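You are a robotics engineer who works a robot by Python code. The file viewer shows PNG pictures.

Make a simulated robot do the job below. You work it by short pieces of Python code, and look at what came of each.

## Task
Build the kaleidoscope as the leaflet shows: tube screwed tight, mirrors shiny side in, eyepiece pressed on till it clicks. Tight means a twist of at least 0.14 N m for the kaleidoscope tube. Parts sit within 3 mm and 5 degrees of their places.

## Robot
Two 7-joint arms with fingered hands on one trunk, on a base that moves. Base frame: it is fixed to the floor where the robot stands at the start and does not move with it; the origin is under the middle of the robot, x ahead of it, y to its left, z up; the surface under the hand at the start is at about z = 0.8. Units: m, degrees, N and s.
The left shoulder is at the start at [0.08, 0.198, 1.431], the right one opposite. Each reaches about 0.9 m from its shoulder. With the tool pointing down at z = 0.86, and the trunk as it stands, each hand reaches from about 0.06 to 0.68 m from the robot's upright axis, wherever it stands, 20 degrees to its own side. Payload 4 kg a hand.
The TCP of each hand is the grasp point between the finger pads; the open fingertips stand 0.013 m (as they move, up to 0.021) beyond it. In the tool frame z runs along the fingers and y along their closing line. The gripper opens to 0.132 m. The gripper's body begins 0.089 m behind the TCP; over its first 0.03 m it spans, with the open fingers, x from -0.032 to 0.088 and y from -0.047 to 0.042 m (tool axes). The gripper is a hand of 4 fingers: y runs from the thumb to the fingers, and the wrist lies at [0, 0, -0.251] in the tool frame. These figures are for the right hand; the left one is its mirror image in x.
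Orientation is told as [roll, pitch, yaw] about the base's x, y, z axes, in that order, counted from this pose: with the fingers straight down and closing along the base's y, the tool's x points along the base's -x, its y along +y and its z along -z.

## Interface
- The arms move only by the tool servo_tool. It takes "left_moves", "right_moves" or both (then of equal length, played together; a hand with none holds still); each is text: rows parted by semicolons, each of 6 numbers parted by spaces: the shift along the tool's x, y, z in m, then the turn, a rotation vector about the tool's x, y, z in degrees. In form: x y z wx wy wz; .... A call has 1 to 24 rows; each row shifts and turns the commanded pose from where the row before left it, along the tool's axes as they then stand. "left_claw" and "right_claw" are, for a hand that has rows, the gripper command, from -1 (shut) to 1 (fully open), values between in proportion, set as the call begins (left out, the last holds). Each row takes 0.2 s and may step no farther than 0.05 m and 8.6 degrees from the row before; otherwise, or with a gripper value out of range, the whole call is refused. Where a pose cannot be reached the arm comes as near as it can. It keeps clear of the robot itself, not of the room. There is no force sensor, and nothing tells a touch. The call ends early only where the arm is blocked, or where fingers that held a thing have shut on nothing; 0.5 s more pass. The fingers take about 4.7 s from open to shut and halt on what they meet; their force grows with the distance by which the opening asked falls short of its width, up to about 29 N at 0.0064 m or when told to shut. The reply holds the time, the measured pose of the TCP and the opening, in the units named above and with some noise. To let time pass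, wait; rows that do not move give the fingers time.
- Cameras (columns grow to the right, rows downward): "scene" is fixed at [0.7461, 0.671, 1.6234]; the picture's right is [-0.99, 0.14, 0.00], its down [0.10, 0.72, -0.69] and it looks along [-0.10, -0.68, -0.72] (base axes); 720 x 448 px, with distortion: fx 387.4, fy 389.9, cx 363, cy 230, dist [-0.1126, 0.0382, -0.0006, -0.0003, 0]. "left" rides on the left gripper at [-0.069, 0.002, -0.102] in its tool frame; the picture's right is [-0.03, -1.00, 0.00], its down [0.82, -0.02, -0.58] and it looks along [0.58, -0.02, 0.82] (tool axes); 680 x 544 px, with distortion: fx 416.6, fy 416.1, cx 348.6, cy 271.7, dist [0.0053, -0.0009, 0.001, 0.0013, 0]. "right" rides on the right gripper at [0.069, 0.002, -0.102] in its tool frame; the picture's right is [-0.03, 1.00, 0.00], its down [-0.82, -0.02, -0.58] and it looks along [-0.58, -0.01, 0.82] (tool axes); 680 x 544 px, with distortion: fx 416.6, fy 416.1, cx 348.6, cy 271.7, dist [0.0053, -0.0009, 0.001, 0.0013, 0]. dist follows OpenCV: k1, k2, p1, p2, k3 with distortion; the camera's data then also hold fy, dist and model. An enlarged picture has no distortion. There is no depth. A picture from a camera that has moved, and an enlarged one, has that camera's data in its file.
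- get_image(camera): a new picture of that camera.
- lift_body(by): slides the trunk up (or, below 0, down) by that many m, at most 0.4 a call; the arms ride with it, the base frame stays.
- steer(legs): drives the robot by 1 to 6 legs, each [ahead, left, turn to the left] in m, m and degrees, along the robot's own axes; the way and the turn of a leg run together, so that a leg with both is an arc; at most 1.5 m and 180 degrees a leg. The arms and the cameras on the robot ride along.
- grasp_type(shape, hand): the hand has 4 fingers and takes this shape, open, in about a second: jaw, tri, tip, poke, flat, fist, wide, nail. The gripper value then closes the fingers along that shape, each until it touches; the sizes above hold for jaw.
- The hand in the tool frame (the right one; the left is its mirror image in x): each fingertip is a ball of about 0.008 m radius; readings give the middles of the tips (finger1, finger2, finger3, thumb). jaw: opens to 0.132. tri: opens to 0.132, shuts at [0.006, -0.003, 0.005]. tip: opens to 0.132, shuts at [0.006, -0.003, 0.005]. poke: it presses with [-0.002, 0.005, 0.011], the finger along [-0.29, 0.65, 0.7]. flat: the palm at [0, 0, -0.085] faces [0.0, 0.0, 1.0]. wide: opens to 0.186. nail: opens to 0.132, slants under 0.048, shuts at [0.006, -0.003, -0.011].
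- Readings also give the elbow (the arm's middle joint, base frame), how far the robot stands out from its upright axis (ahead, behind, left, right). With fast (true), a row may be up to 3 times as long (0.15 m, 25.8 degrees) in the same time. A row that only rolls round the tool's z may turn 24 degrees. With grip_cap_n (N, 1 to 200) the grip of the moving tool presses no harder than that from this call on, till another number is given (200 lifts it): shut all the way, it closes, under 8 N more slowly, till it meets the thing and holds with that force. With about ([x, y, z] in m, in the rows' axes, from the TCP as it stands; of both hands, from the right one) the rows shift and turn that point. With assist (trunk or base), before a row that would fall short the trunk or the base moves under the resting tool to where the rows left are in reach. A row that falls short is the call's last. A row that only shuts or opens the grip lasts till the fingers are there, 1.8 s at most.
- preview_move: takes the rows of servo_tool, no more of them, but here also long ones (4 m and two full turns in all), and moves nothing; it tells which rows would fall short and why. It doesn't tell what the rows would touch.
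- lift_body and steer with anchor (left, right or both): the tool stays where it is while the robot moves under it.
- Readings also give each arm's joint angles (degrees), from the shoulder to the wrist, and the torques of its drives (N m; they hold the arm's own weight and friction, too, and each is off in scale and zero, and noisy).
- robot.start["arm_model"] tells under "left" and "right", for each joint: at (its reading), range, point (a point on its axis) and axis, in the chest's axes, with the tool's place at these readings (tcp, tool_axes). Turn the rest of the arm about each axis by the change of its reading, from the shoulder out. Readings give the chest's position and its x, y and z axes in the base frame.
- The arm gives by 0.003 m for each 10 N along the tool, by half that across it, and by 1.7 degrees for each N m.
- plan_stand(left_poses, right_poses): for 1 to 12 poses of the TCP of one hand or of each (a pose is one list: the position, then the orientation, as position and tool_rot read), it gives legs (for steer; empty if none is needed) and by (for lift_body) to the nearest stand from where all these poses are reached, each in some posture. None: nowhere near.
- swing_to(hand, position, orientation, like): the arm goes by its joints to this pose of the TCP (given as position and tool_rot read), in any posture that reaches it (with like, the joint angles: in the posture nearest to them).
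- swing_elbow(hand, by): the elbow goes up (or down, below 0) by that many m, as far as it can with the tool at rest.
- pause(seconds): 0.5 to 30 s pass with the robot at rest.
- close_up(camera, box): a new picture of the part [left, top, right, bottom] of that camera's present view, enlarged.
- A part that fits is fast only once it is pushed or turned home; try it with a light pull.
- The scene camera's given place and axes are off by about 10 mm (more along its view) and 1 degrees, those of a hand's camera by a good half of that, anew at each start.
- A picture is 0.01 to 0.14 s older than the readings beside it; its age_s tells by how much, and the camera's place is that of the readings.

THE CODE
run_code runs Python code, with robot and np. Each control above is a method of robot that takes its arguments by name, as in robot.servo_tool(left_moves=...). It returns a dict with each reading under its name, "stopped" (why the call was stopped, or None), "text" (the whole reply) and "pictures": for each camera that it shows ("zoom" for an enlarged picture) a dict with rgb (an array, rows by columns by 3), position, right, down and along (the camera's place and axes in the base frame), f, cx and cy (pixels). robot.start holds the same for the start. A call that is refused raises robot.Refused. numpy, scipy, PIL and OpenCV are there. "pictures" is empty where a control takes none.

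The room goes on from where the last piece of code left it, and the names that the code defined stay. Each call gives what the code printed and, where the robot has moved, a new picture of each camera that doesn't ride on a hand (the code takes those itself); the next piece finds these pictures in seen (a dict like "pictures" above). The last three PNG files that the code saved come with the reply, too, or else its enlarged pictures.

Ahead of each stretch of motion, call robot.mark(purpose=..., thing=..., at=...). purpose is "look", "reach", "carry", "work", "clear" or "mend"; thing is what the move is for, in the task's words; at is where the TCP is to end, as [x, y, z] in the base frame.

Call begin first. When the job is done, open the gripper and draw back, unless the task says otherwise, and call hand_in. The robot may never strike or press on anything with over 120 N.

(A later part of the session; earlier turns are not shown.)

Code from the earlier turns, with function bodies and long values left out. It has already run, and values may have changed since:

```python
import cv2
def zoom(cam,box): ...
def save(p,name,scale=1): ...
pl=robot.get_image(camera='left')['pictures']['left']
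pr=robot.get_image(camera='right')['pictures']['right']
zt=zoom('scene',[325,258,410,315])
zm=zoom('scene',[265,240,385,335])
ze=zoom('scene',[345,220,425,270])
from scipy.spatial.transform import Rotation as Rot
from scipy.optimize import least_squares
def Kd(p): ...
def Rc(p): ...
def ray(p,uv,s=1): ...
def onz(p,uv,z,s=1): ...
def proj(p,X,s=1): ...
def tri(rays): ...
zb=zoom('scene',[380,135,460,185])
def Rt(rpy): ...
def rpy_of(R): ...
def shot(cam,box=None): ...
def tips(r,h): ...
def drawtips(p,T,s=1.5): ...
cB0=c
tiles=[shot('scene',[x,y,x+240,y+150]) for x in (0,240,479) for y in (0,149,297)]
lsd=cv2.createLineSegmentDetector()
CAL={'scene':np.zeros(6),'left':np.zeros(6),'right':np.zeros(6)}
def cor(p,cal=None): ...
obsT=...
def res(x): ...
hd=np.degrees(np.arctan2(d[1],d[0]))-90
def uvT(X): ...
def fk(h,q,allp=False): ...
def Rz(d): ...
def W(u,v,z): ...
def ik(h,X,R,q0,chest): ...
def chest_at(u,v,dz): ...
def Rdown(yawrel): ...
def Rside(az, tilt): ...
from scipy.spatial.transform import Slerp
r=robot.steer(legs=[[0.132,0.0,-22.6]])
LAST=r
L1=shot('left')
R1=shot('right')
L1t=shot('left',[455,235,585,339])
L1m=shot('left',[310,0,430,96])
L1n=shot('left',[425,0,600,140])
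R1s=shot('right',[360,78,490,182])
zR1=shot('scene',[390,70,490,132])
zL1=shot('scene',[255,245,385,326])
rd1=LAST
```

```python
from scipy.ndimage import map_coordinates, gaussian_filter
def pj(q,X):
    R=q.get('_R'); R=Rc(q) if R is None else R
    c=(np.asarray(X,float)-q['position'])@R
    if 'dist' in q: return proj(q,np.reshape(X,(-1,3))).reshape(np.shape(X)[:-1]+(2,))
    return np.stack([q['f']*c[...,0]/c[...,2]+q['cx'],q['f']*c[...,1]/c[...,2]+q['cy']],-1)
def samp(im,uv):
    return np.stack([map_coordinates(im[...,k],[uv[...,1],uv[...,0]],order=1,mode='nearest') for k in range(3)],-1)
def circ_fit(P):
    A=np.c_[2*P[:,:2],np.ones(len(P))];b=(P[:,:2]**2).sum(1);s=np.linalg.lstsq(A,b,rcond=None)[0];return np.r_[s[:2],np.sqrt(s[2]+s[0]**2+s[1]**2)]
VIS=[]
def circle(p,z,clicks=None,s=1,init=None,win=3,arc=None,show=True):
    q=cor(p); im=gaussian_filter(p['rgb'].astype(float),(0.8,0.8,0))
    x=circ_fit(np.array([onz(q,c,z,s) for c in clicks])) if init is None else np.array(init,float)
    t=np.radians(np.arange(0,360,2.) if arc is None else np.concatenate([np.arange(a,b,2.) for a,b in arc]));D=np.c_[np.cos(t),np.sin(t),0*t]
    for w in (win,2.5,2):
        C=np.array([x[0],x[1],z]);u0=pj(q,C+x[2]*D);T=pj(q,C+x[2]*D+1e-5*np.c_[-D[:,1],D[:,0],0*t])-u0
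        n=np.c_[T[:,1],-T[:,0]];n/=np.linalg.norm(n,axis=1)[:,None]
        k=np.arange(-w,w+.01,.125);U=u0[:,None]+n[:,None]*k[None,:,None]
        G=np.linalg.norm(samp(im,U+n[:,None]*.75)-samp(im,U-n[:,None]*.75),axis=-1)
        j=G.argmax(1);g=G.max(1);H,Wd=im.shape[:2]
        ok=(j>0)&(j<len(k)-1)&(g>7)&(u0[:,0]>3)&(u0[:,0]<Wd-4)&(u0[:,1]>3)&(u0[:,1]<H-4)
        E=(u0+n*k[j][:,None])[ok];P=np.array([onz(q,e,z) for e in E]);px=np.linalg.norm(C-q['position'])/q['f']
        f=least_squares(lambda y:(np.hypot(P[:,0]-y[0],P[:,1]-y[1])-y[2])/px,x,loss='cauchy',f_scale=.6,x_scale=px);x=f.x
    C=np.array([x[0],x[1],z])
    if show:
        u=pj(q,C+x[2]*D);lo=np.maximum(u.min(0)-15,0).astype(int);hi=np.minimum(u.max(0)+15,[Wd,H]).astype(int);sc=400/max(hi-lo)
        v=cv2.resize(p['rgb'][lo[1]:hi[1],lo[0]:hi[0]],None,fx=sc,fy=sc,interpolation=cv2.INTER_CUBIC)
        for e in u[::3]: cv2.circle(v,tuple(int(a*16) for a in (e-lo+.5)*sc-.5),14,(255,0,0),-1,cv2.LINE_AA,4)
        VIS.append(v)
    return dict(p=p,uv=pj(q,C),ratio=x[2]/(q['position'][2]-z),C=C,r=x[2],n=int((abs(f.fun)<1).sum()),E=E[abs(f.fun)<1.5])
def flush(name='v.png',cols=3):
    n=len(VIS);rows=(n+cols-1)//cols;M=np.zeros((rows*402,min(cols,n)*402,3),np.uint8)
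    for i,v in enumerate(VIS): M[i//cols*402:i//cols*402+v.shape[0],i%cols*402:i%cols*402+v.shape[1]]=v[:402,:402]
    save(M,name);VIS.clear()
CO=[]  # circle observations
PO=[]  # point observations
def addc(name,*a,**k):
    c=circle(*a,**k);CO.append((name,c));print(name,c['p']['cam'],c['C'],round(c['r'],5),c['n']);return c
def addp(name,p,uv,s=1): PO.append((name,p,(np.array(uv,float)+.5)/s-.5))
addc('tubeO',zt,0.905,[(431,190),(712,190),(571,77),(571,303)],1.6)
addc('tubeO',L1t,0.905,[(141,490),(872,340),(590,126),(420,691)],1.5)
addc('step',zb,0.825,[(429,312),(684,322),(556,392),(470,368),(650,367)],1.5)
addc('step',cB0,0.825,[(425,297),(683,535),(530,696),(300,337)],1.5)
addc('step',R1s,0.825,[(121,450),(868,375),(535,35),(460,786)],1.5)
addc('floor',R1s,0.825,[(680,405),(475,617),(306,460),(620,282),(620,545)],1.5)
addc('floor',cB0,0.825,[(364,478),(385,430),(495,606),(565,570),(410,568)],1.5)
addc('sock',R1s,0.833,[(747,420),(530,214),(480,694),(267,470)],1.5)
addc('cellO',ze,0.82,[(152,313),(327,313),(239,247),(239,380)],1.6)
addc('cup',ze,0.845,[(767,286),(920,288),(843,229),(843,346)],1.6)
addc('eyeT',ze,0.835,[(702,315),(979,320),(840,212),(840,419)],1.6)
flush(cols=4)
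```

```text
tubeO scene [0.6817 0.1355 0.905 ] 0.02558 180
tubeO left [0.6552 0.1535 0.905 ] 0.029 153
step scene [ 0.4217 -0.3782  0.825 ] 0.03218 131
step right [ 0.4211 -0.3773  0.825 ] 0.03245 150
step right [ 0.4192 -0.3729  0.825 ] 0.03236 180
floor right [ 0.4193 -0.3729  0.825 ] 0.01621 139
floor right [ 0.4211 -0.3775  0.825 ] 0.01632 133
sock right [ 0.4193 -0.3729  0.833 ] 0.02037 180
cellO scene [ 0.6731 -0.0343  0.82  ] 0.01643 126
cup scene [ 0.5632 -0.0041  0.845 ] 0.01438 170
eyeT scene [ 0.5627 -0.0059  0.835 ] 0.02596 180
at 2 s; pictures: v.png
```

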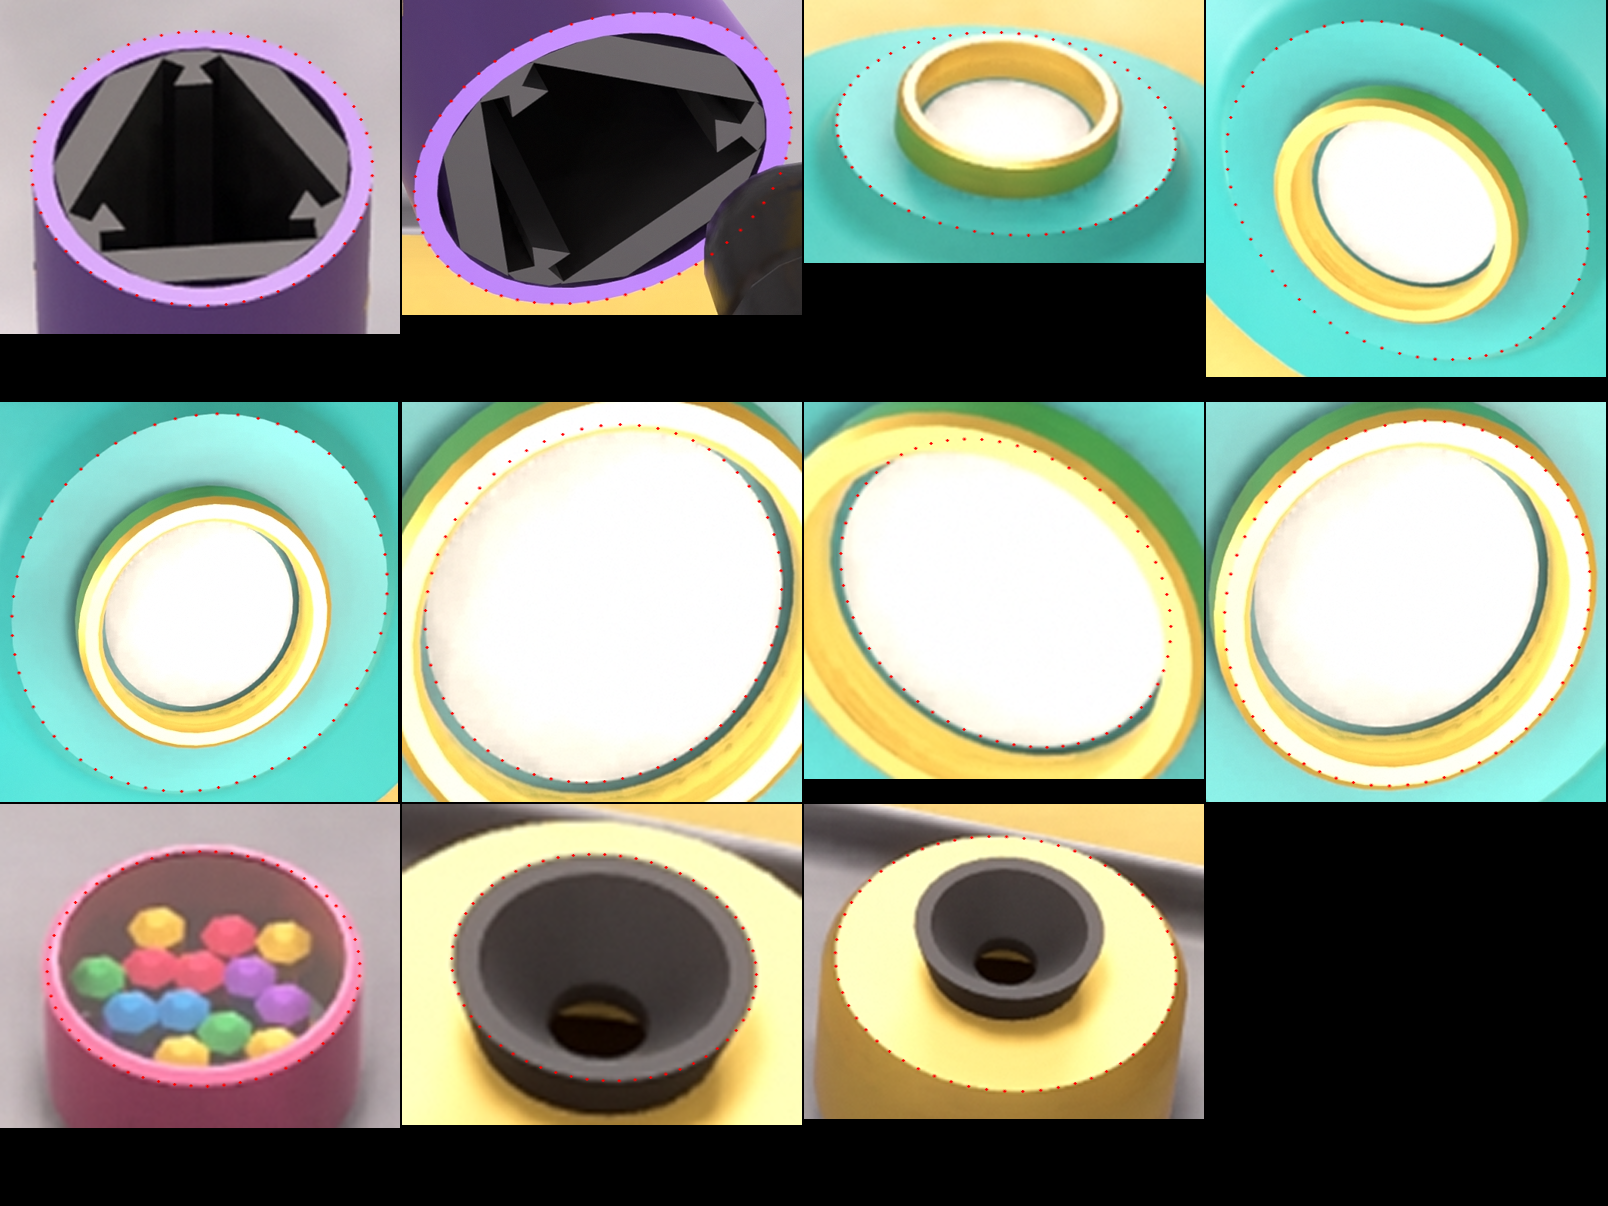

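```python
CO[:]=[c for c in CO if c[0]!='cellO']
addc('cellI',ze,0.82,[(160,313),(318,313),(239,252),(239,371)],1.6,win=2)
for n,a,b in zip('abcdef',[(373,224),(802,299),(808,393),(431,647),(323,631),(271,301)],[(462,223),(540,100),(585,98),(686,213),(665,246),(489,258)]):
    addp('ts'+n,L1t,a,1.5);addp('ts'+n,zt,b,1.6)
addp('Cn',L1m,(159.5,335),1.5);addp('Cf',L1m,(800.5,349.5),1.5);addp('Bn',L1n,(468,251),1.5);addp('Bf',L1n,(900,261.5),1.5)
addp('Cn',zm,(404,464.5),1.6);addp('Cf',zm,(441.5,380),1.6);addp('Bn',zm,(492,268.5),1.6);addp('Bf',zm,(526.5,193.5),1.6)
addp('An',zm,(571,94),1.6);addp('Af',zm,(601,25),1.6)
# holder top corners: near end, +u side (1) and -u side (2)
addp('hC1',L1m,(93,44),1.5);addp('hC2',L1m,(97,351),1.5);addp('hB1',L1n,(118,46),1.5);addp('hB2',L1n,(93,254),1.5);addp('hA1',L1n,(835,63),1.5)
addp('hC1',zm,(411,644),1.6);addp('hC2',zm,(466,657),1.6);addp('hB1',zm,(492,452),1.6);addp('hB2',zm,(544,463),1.6);addp('hA1',zm,(565,279),1.6);addp('hA2',zm,(615,289),1.6)
LO=[]  # direction observations: (pic, a, b, axis, length)
def addlines(p,axes='z',region=None,minlen=60,th=0.02):
    g=cv2.cvtColor(p['rgb'],cv2.COLOR_RGB2GRAY);L=lsd.detect(g)[0];q=cor(p);k=0
    if L is None: return 0
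    for l in L.reshape(-1,4):
        ln=np.hypot(l[0]-l[2],l[1]-l[3])
        if ln<minlen: continue
        if region is not None and not region(l): continue
        n=np.cross(ray(q,l[:2])[1],ray(q,l[2:])[1]);n/=np.linalg.norm(n)
        d={a:abs(n@D) for a,D in dict(z=[0,0,1],u=W(1,0,0),v=W(0,1,0)).items()};a=min(d,key=d.get)
        if a in axes and d[a]<th and sorted(d.values())[1]>0.08: LO.append((p,q['_R'].T@n,a,ln));k+=1
    return k
print(addlines(L1,'zuv'),addlines(R1,'zuv'),addlines(pl,'zuv'),addlines(pr,'zuv'))
for cam in ('left','right'):
    print([addlines(shot(cam,b),'zuv',minlen=90) for b in ([130,330,350,543],[330,330,560,543],[100,0,400,240],[170,200,480,440],[400,0,679,220])])
print([addlines(p,'zuv',minlen=110,th=0.01) for p in tiles])
TO=[(p,(np.array(uv)+.5)/1.6-.5,X) for p,uv,X in obsT]
T1=tips(rd1,'right');T2=tips(rd1,'left')
for p,uv,X in [(zR1,(426,528),T1[1]),(zR1,(560,546),T1[0]),(zL1,(387,586),T2[0]),(zL1,(553,627),T2[1]),(zL1,(773,78),T2[2])]: TO.append((p,(np.array(uv)+.5)/1.6-.5,X))
PTS={};RAD={}
def vkey(p): return (p['cam'],)+tuple(np.round(p['position'],5))+tuple(np.round(p['right'],5))
DV={}
def cor(p,cal=None,dv=True):
    c=(cal or CAL)[p['cam']].copy(); R=p.get('_R')
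    if dv and cal is None and vkey(p) in DV: c=c+DV[vkey(p)]
    if R is None: R=p['_R']=Rc(p)
    q=dict(p); R2=R@Rot.from_rotvec(c[:3]).as_matrix()
    q['position']=p['position']+R@c[3:6]; q['right'],q['down'],q['along']=R2.T; q['_R']=R2; return q
def cdir(p,uv):
    K,d=Kd(p);n=cv2.undistortPoints(np.array(uv,float).reshape(1,1,2),K,d).ravel();v=np.r_[n,1];return v/np.linalg.norm(v)
AXIS=[('step','floor'),('step','sock'),('cup','eyeT')]
def BA(sp=0.0005,sr=0.0015,verbose=True):
    global hd
    obs=[(n,c['p'],c['uv'],0.4,c['ratio']) for n,c in CO]+[(n,p,uv,1.0,None) for n,p,uv in PO]
    for n,c in CO:
        PTS.setdefault(n,c['C'].copy());RAD.setdefault(n,c['r'])
    for n,p,uv in PO:
        if n not in PTS:
            rs=[ray(cor(pp),u) for m,pp,u in PO if m==n]; PTS[n]=tri(rs)[0] if len({tuple(o) for o,v in rs})>1 else onz(cor(p),uv,0.9)
    names=sorted({o[0] for o in obs});cn=sorted({n for n,c in CO})
    pics={}
    for p in [o[1] for o in obs]+[l[0] for l in LO]+[t[0] for t in TO]: pics.setdefault(vkey(p),p)
    keys=list(pics);cams=['scene','left','right'];ki={k:i for i,k in enumerate(keys)}
    VR=np.array([Rc(pics[k]) for k in keys]);VP=np.array([pics[k]['position'] for k in keys]);VC=np.array([cams.index(k[0]) for k in keys])
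    ov=np.array([ki[vkey(o[1])] for o in obs]);on=np.array([names.index(o[0]) for o in obs]);od=np.array([cdir(o[1],o[2]) for o in obs]);osg=np.array([np.hypot(o[3]/o[1]['f'],1.5e-4) for o in obs])
    nc=len(CO);orr=np.array([o[4] for o in obs[:nc]]);ocn=np.array([cn.index(o[0]) for o in obs[:nc]])
    lv=np.array([ki[vkey(l[0])] for l in LO]);ln=np.array([l[1] for l in LO]);la=np.array(['uvz'.index(l[2]) for l in LO]);ls=np.array([np.hypot(.3/l[3],.002) for l in LO])
    tv=np.array([ki[vkey(t[0])] for t in TO]);td=np.array([cdir(t[0],t[1]) for t in TO]);tX=np.array([t[2] for t in TO])
    P0=np.array([PTS[n] for n in names])
    x0=np.r_[np.concatenate([CAL[c] for c in cams]),np.zeros(6*len(keys)),P0.ravel(),[RAD[n] for n in cn],np.radians(hd)]
    i1=18+6*len(keys);i2=i1+3*len(names)
    sv=np.where(VC[:,None]==0,1e-5,np.array([sr]*3+[sp]*3)[None])
    def rob(r): return np.sign(r)*np.sqrt(4*np.log1p(r*r/4))
    def res(x,parts=False):
        c=x[:18].reshape(3,6);dv=x[18:i1].reshape(-1,6);P=x[i1:i2].reshape(-1,3);rad=x[i2:-1]
        cc=c[VC]+dv;R=VR@Rot.from_rotvec(cc[:,:3]).as_matrix();O=VP+np.einsum('nij,nj->ni',VR,cc[:,3:])
        D=P[on]-O[ov];dist=np.linalg.norm(D,axis=1)
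        r1=np.cross(D/dist[:,None],np.einsum('nij,nj->ni',R[ov],od))/osg[:,None]
        r2=(orr*(-D[:nc,2])-rad[ocn])/np.hypot(dist[:nc]*osg[:nc],rad[ocn]*.004)
        ax=Rot.from_euler('z',x[-1]).as_matrix().T
        r3=(np.einsum('nij,nj->ni',R[lv],ln)*ax[la]).sum(1)/ls
        r4=np.cross(tX-O[tv],np.einsum('nij,nj->ni',R[tv],td))/0.0015
        r5=c/np.array([[.015]*3+[.01,.01,.02],[.01]*3+[.005]*3,[.01]*3+[.005]*3])
        r6=[(P[names.index(a),:2]-P[names.index(b),:2])/1e-4 for a,b in AXIS if a in names and b in names]
        if parts: return r1,r2,r3,r4,dv
        return np.r_[rob(r1.ravel()),rob(r2),rob(r3),r4.ravel(),r5.ravel(),(dv/sv).ravel(),((P-P0)/0.1).ravel(),np.ravel(r6)]
    f=least_squares(res,x0,x_scale=1e-3,max_nfev=60);x=f.x
    sd=np.sqrt(np.diag(np.linalg.pinv(f.jac.T@f.jac)))
    for i,c in enumerate(cams): CAL[c]=x[6*i:6*i+6]
    for i,k in enumerate(keys): DV[k]=x[18+6*i:24+6*i]
    for i,n in enumerate(names): PTS[n]=x[i1+3*i:i1+3*i+3]
    for i,n in enumerate(cn): RAD[n]=x[i2+i]
    r1,r2,r3,r4,dv=res(x,True)
    if verbose:
        for i,c in enumerate(cams): print(c,np.degrees(CAL[c][:3]).round(2),(CAL[c][3:]*1e3).round(1),'sd',np.degrees(sd[6*i:6*i+3]).round(2),(sd[6*i+3:6*i+6]*1e3).round(1))
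        print('room yaw',np.degrees(x[-1]),'rms',[float(np.sqrt(np.mean(a**2)).round(2)) for a in (r1,r2,r3,r4)])
        print('bad',[(o[0],o[1]['cam'],float(np.linalg.norm(a).round(1))) for o,a in zip(obs,r1) if np.linalg.norm(a)>3],[(o[0],o[1]['cam'],float(a.round(1))) for o,a in zip(obs,r2) if abs(a)>2.5])
        print('view rms',np.degrees(np.sqrt((dv[VC>0,:3]**2).mean(0))).round(3),(np.sqrt((dv[VC>0,3:]**2).mean(0))*1e3).round(2))
        for i,n in enumerate(names):
            if not n.startswith(('ts','_')): print(n,PTS[n],uvT(PTS[n]),(sd[i1+3*i:i1+3*i+3]*1e3).round(1),round(RAD.get(n,0),5))
BA();VIS.clear()
```

```text
cellI scene [ 0.673  -0.0358  0.82  ] 0.0151 180
42 13 26 4
[33, 25, 4, 16, 7]
[25, 6, 1, 4, 1]
[32, 31, 4, 17, 4, 10, 13, 6, 2]
scene [-0.53 -0.78 -0.23] [-11.2   1.    5.7] sd [0.03 0.05 0.05] [1.  0.7 1.3]
left [0.04 0.33 0.39] [-0.9  0.3  2.2] sd [0.09 0.09 0.09] [2.9 3.5 2. ]
right [-0.48  0.4   0.23] [1.7 2.3 0.9] sd [0.12 0.1  0.1 ] [2.1 1.4 1.9]
room yaw -22.67475622955923 rms [0.22, 0.31, 1.12, 0.47]
bad [] []
view rms [0.065 0.008 0.039] [0.02 0.07 0.04]
Af [0.7652 0.0293 0.8998] [0.6949 0.3216] [ 1.2 66.3 74.8] 0
An [0.7768 0.0575 0.8998] [0.6948 0.3521] [ 2.3 64.6 76.3] 0
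Bf [0.7916 0.1175 0.9272] [0.6853 0.4131] [0.7 3.9 5.1] 0
Bn [0.8034 0.1452 0.9282] [0.6856 0.4433] [0.7 3.7 5. ] 0
Cf [0.8188 0.182  0.928 ] [0.6856 0.4832] [0.8 3.4 5. ] 0
Cn [0.8303 0.2094 0.9285] [0.6857 0.5129] [0.9 3.2 4.9] 0
cellI [ 0.6732 -0.0356  0.8198] [0.6351 0.2263] [ 7.8 65.8 74.9] 0.0151
cup [ 0.5631 -0.0048  0.8437] [0.5216 0.2123] [13.1 45.4 52.4] 0.0144
eyeT [ 0.5631 -0.0048  0.8358] [0.5216 0.2123] [13.1 45.4 52.9] 0.02592
floor [ 0.4242 -0.3713  0.83  ] [ 0.5345 -0.1794] [1.  2.  1.7] 0.016
hA1 [0.7855 0.0841 0.8373] [0.6926 0.38  ] [0.7 4.2 5.8] 0
hA2 [0.7684 0.1365 0.8998] [0.6566 0.4217] [ 1.5 59.3 80.5] 0
hB1 [0.8127 0.1488 0.8381] [0.6928 0.4502] [0.8 3.7 5.7] 0
hB2 [0.7965 0.1556 0.8389] [0.6752 0.4502] [0.7 3.6 5.7] 0
hC1 [0.8396 0.2129 0.838 ] [0.6929 0.5197] [0.9 3.2 5.6] 0
hC2 [0.8233 0.2198 0.8386] [0.6752 0.5198] [0.8 3.2 5.6] 0
sock [ 0.4242 -0.3713  0.8378] [ 0.5345 -0.1794] [1.  2.  1.7] 0.02006
step [ 0.4242 -0.3713  0.8298] [ 0.5345 -0.1794] [1.  2.  1.6] 0.03193
tubeO [0.6853 0.1605 0.9382] [0.5707 0.4119] [0.8 3.6 4.8] 0.02425
at 2 s; pictures: 053_zoom.png, 054_zoom.png, 055_zoom.png
```

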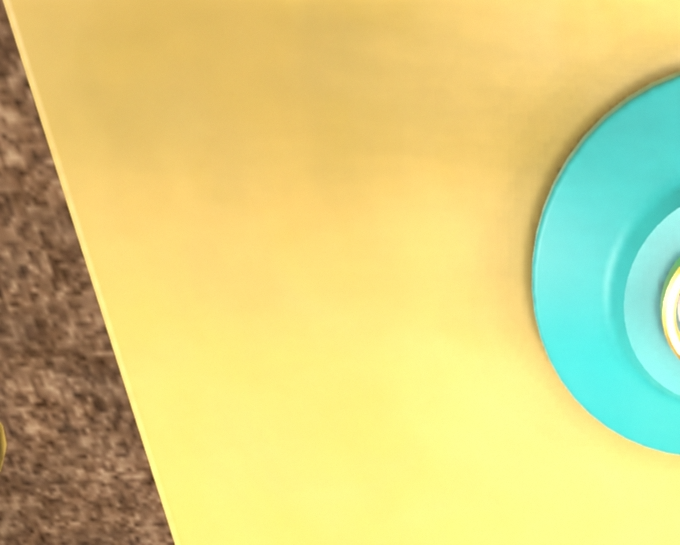

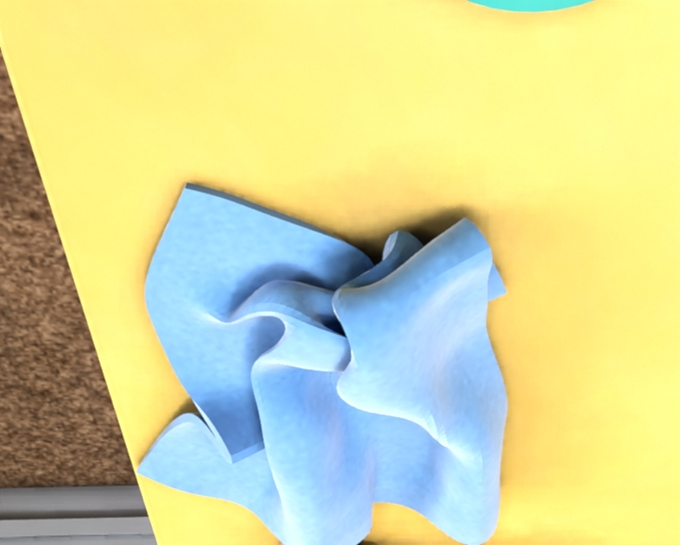

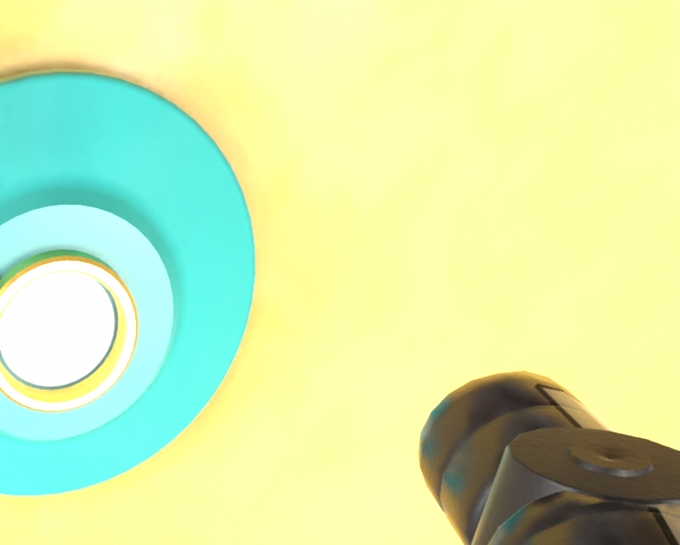

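```python
from scipy.interpolate import BSpline
CMD={h:(np.array(LAST[h+'_position']),Rt(LAST[h+'_tool_rot'])) for h in('left','right')}
LOG=[]
def claw(w): return float(np.clip(2*w/0.132-1,-1,1))
def dense(h,pts,R1=None,turn=None,rspan=(0,1)):
    # smooth path: B-spline with pts as control points; rotation by slerp, or by 'turn' degrees about the vertical
    p0,Ra=CMD[h];C=np.array([p0]+list(pts));k=min(2,len(C)-1)
    kn=np.r_[[0]*k,np.linspace(0,1,len(C)-k+1),[1]*k];P=BSpline(kn,C,k)(np.linspace(0,1,801))
    L=np.r_[0,np.cumsum(np.linalg.norm(np.diff(P,axis=0),axis=1))];t=np.linspace(0,1,801)
    if L[-1]>1e-6: P=np.array([np.interp(t*L[-1],L,P[:,i]) for i in range(3)]).T
    s=np.clip((t-rspan[0])/(rspan[1]-rspan[0]),0,1)
    if R1 is None: R1=Ra if turn is None else Rz(turn)@Ra
    tn=turn or 0
    rv=Rot.from_matrix(Rz(-tn)@R1@Ra.T).as_rotvec()
    Rs=Rot.from_rotvec(np.outer(s,[0,0,np.radians(tn)]))*Rot.from_rotvec(np.outer(s,rv))*Rot.from_matrix(Ra)
    return P,Rs
def cost(D,v,w):
    P,Rs=D;return np.r_[0,np.cumsum(np.maximum(np.linalg.norm(np.diff(P,axis=0),axis=1)/v,np.degrees((Rs[1:]*Rs[:-1].inv()).magnitude())/w)+1e-9)]
def prof(n,a=2,b=3):
    i=np.arange(n);return np.minimum(1,np.minimum((i+1)/(a+1),(n-i)/(b+1)))
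def plan(paths,v=0.035,w=8.3,n=None,a=2,b=2):
    cs={h:cost(D,v,w) for h,D in paths.items()};need=max(c[-1] for c in cs.values());N=n or 1
    while prof(N,a,b).sum()<need: N+=1
    s=np.cumsum(prof(N,a,b));s/=s[-1];out={}
    for h,(P,Rs) in paths.items():
        x=np.clip(np.interp(s*cs[h][-1],cs[h],np.arange(len(P))),0,len(P)-1)
        out[h]=list(zip(np.array([np.interp(x,np.arange(len(P)),P[:,i]) for i in range(3)]).T,Slerp(np.arange(len(P)),Rs)(x).as_matrix()))
    return out
def rows(h,poses):
    p,R=CMD[h];o=[]
    for p2,R2 in poses:
        o.append(' '.join(f'{x:.6f}' for x in np.r_[R.T@(p2-p),np.degrees(Rot.from_matrix(R.T@R2).as_rotvec())]));p,R=p2,R2
    return '; '.join(o)
def preview(pl_):
    sub={h:(ps if len(ps)<=24 else ps[1::2]+[ps[-1]]) for h,ps in pl_.items()}
    print({h:len(ps) for h,ps in pl_.items()},robot.preview_move(**{h+'_moves':rows(h,ps) for h,ps in sub.items()})['text'])
def report(r,hs):
    for h in hs:
        p=np.array(r[h+'_position']);R=Rt(r[h+'_tool_rot'])
        print(h,'t',r['clock'],'pos',p,'err mm',((p-CMD[h][0])*1e3).round(1),'deg',np.degrees(Rot.from_matrix(R@CMD[h][1].T).as_rotvec()).round(1),'w',r[h+'_grip_width'],'\n   q',r[h+'_joint angles'],'tq',r[h+'_joint torques'],'trunk',r['trunk travel left (down, up)'])
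    if r['stopped']: print('STOPPED',r['stopped'],r['text'])
def run(pl_,lw=None,rw=None,quiet=False,**kw):
    global LAST
    N=len(next(iter(pl_.values())))
    for i in range(0,N,24):
        a={h+'_moves':rows(h,ps[i:i+24]) for h,ps in pl_.items()}
        if i==0:
            if lw is not None:a['left_claw']=claw(lw)
            if rw is not None:a['right_claw']=claw(rw)
        r=robot.servo_tool(**a,**kw);LAST=r
        for h,ps in pl_.items(): CMD[h]=ps[i:i+24][-1]
        LOG.append(dict(r={k:v for k,v in r.items() if k!='pictures'},cmd=dict(CMD),cams={}))
        if r['stopped']: break
    if not quiet or r['stopped']: report(r,pl_.keys())
    return r
def hold(h,n=1): return {h:[CMD[h]]*n}
def mark(purpose,thing,at): robot.mark(purpose=purpose,thing=thing,at=[round(float(x),4) for x in at])
def look(cam,X,size,full=None):
    full=full or shot(cam);q=cor(full)
    if LOG and cam!='scene': LOG[-1]['cams'][cam]=(full['position'],Rc(full))
    c=pj(q,np.array(X,float));H,Wd=full['rgb'].shape[:2];d=(np.array(X)-q['position'])@q['along']
    hh=min(max(size/d*full['f'],H/6),H-2)/2;ww=hh*Wd/H;c=np.clip(c,[ww,hh],[Wd-1-ww,H-1-hh])
    return shot(cam,[c[0]-ww,c[1]-hh,c[0]+ww,c[1]+hh])
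Z=np.array([0,0,1.])
B=PTS['sock'].copy();AZ=35;hz=W(np.cos(np.radians(AZ)),np.sin(np.radians(AZ)),0)
Xr=np.r_[B[:2],0.865]-0.115*hz
Xc=np.r_[PTS['cellI'][:2],0.885]
P1=plan({'left':dense('left',[W(.635,.24,1.01),Xc],Rdown(-100)),'right':dense('right',[Xr+0.07*Z,Xr],Rside(AZ,72))})
preview(P1)
print(np.array([np.r_[uvT(p),p[2]] for p,R in P1['left']]))
```

```text
{'left': 21, 'right': 21} every row is in reach
left fingertips at the last pose, as now bent (base frame): [[0.724, -0.091, 0.88], [0.743, -0.061, 0.88], [0.618, 0.019, 0.88], [0.599, -0.012, 0.88]]
right fingertips at the last pose, as now bent (base frame): [[0.335, -0.465, 0.881], [0.324, -0.468, 0.847], [0.293, -0.323, 0.847], [0.304, -0.321, 0.881]]
[[0.6377 0.5    1.0136]
 [0.6376 0.4883 1.0133]
 [0.6374 0.4707 1.0126]
 [0.6372 0.4531 1.0116]
 [0.6371 0.4355 1.0102]
 [0.6369 0.4179 1.0084]
 [0.6367 0.4005 1.0061]
 [0.6365 0.383  1.0033]
 [0.6363 0.3658 0.9999]
 [0.6362 0.3486 0.9957]
 [0.636  0.3317 0.9907]
 [0.6358 0.3151 0.9848]
 [0.6357 0.2989 0.9777]
 [0.6355 0.2835 0.9693]
 [0.6354 0.2689 0.9593]
 [0.6353 0.2558 0.9476]
 [0.6352 0.2445 0.9341]
 [0.6351 0.2357 0.9188]
 [0.6351 0.2296 0.9023]
 [0.6351 0.2271 0.8908]
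 [0.6351 0.2263 0.885 ]]
at 2 s; pictures: scene
```

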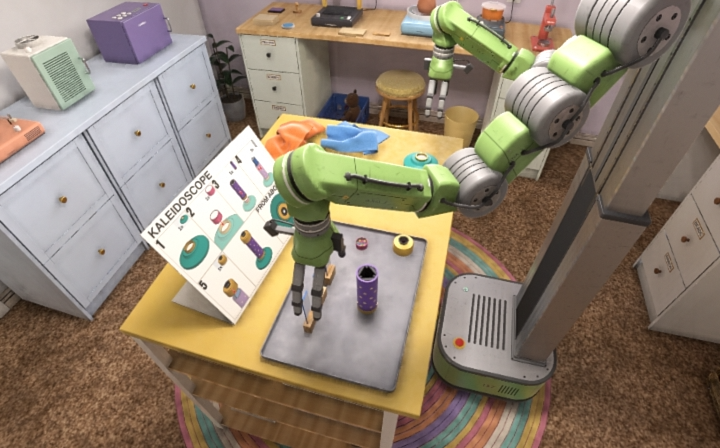

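```python
mark('reach','bead cell',Xc)
r=run(P1,lw=0.05,rw=0.056)
print(r['left_fingertips'],r['right_fingertips'])
L2=shot('left');R2=shot('right');save(L2,'l.png');save(R2,'r.png')
L2c=look('left',PTS['cellI'],0.05,L2);save(L2c,'c.png',1.5)
```

```text
left t 7.6 pos [ 0.6731 -0.0356  0.8854] err mm [-0.1 -0.   0.4] deg [0.  0.2 0.2] w 0.0505 
   q [0.5, 13.1, 1.9, 84.7, 136.7, 124.0, 126.7] tq [0.31, 11.27, 11.39, 9.09, 0.11, -0.05, -0.01] trunk [-0.84, 0.0]
right t 7.6 pos [ 0.3098 -0.3954  0.8662] err mm [-2.1  0.6  1.2] deg [ 0.1 -0.1  0. ] w 0.056 
   q [81.0, -35.2, 52.1, 37.2, 102.7, -123.3, 0.2] tq [0.23, 2.56, 7.11, 4.36, 0.73, 0.01, -0.08] trunk [-0.84, 0.0]
[[-0.0179, 0.0332, 0.0061], [0.0179, 0.033, 0.0055], [0.018, -0.0328, 0.0052], [-0.0185, -0.0327, 0.0058]] [[0.0182, 0.0358, 0.0044], [-0.0182, 0.0361, 0.0049], [-0.018, -0.0367, 0.0055], [0.0182, -0.0353, 0.0055]]
at 8 s; pictures: scene, l.png, r.png, c.png
```

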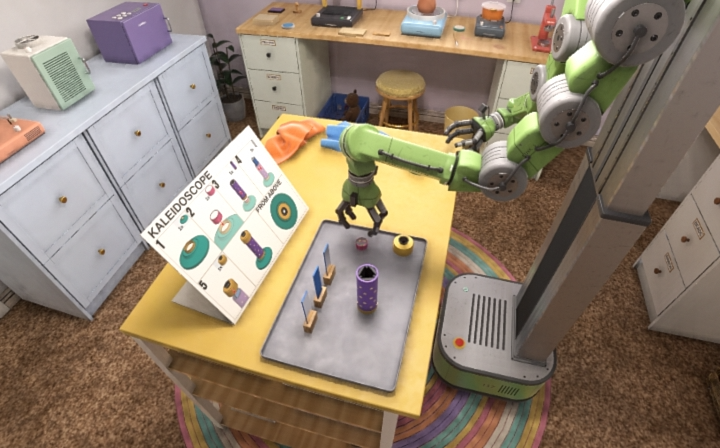

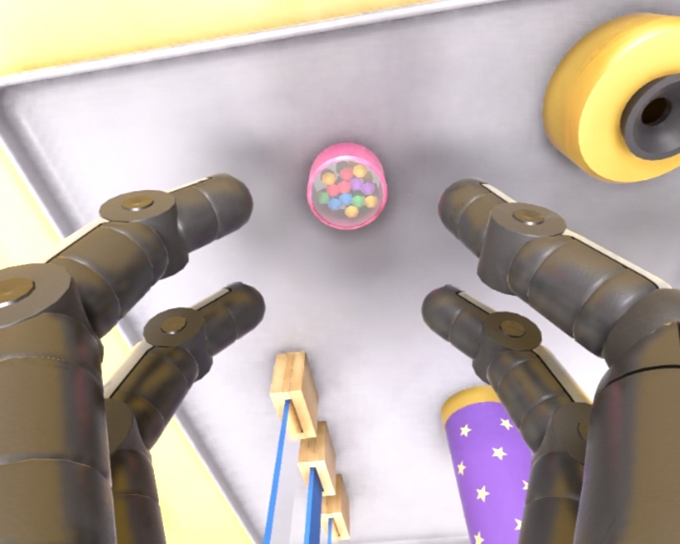

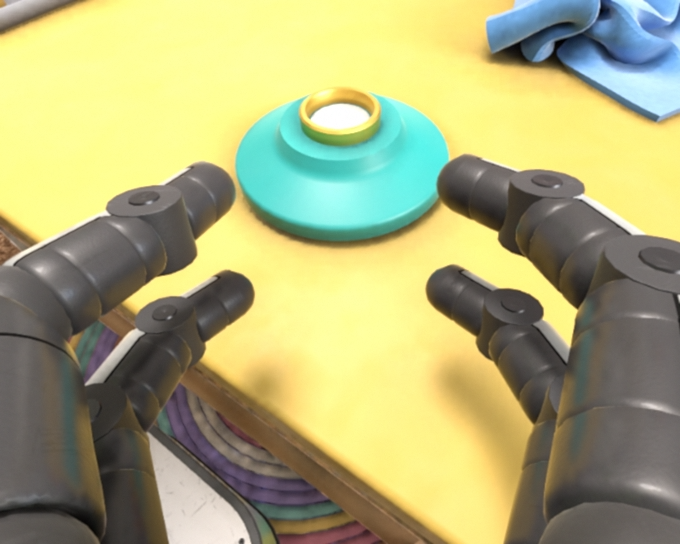

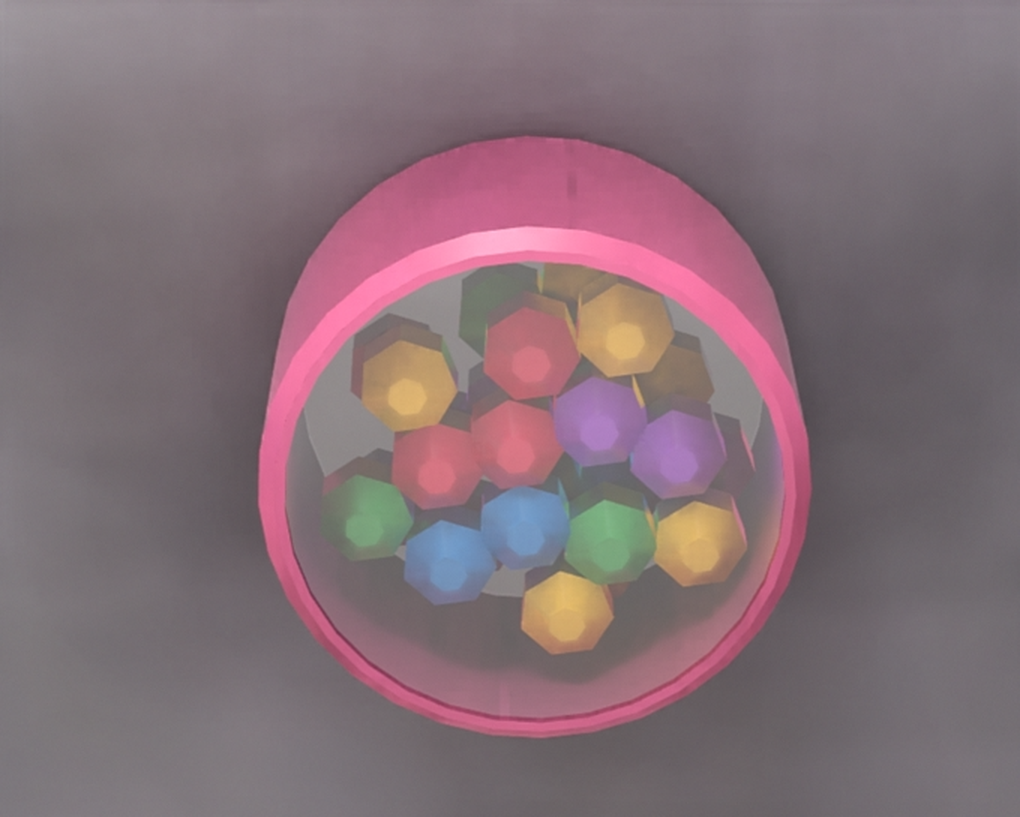

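```python
L2h=shot('left',[230,340,400,476]);L2e=shot('left',[530,50,679,190]);R2s=look('right',PTS['sock'],0.065,R2);R2b=look('right',PTS['sock']-0.015*Z,0.12,R2)
save(L2h,'a.png',1.5);save(L2e,'b.png',1.5);save(R2s,'c.png',1.5)
```

```text
at 8 s; pictures: a.png, b.png, c.png
```

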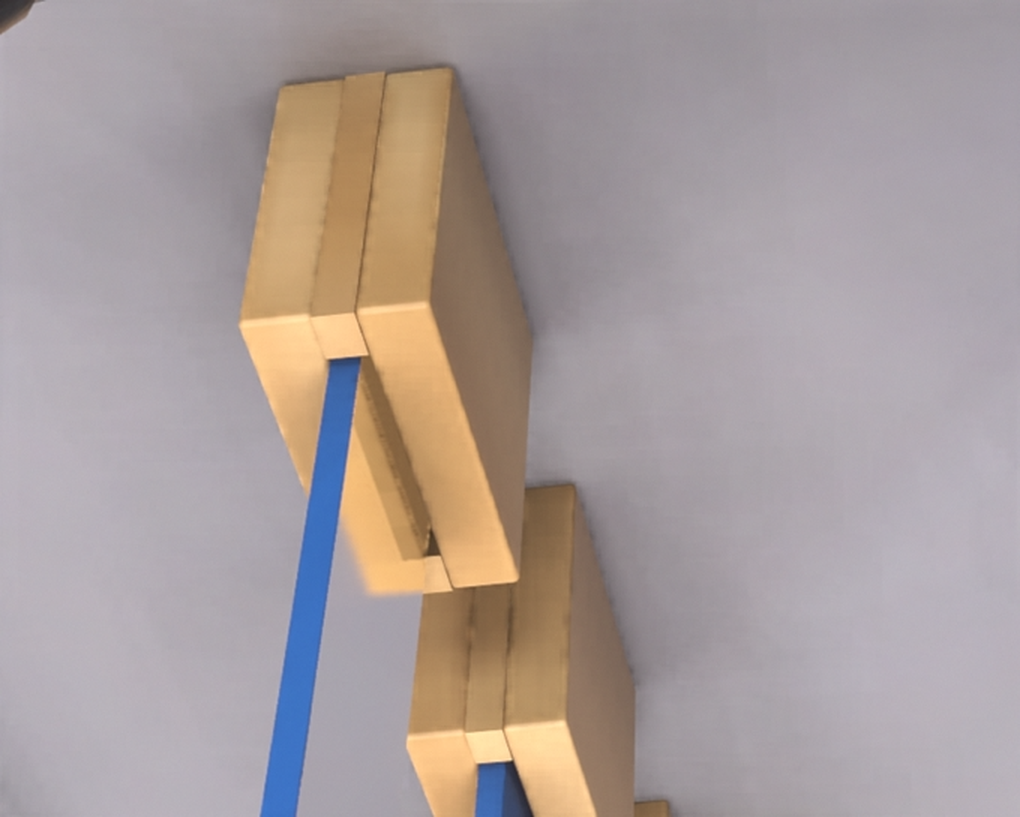

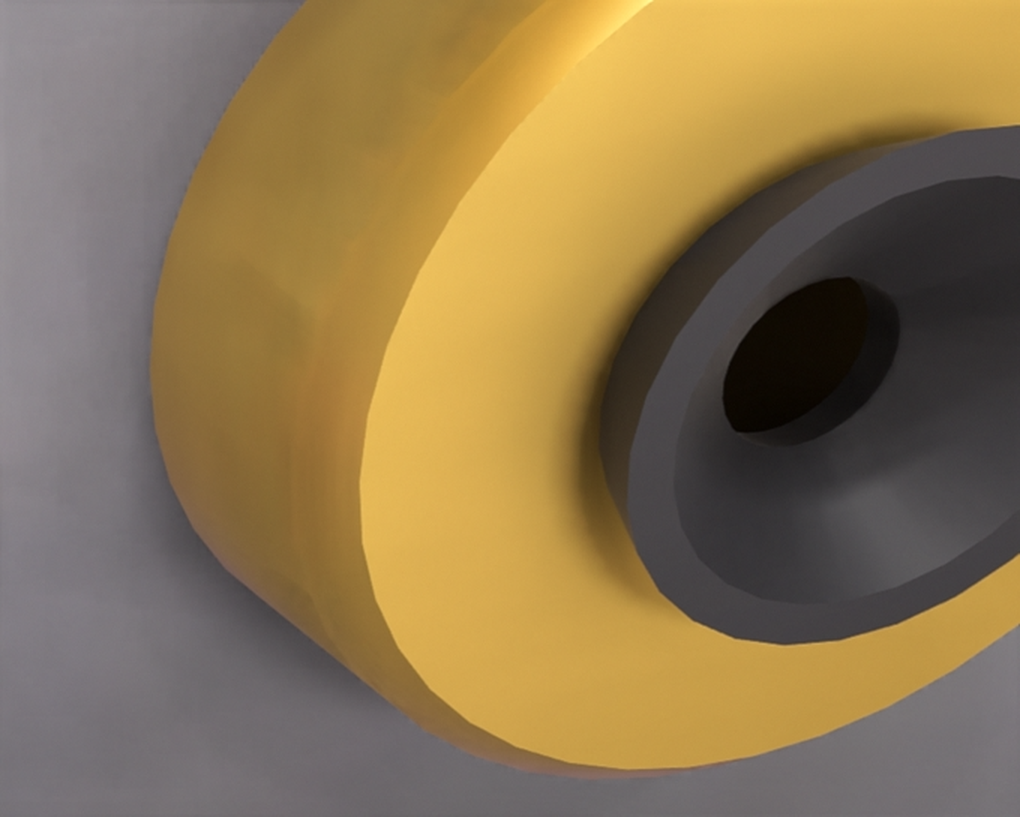

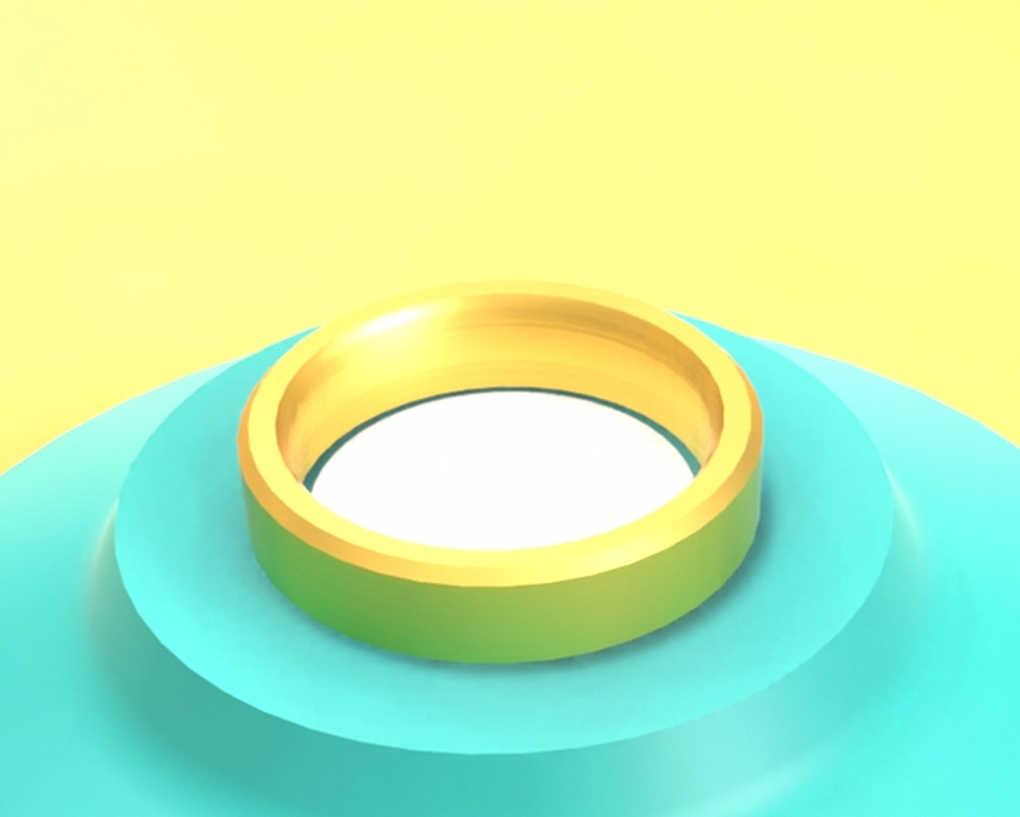

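```python
zA=shot('scene',[280,240,372,298]);zC=shot('scene',[265,282,355,338])
save(zA,'a.png',1.6);save(zC,'b.png',1.6);save(R2b,'c.png',1.5)
```

```text
at 8 s; pictures: a.png, b.png, c.png
```

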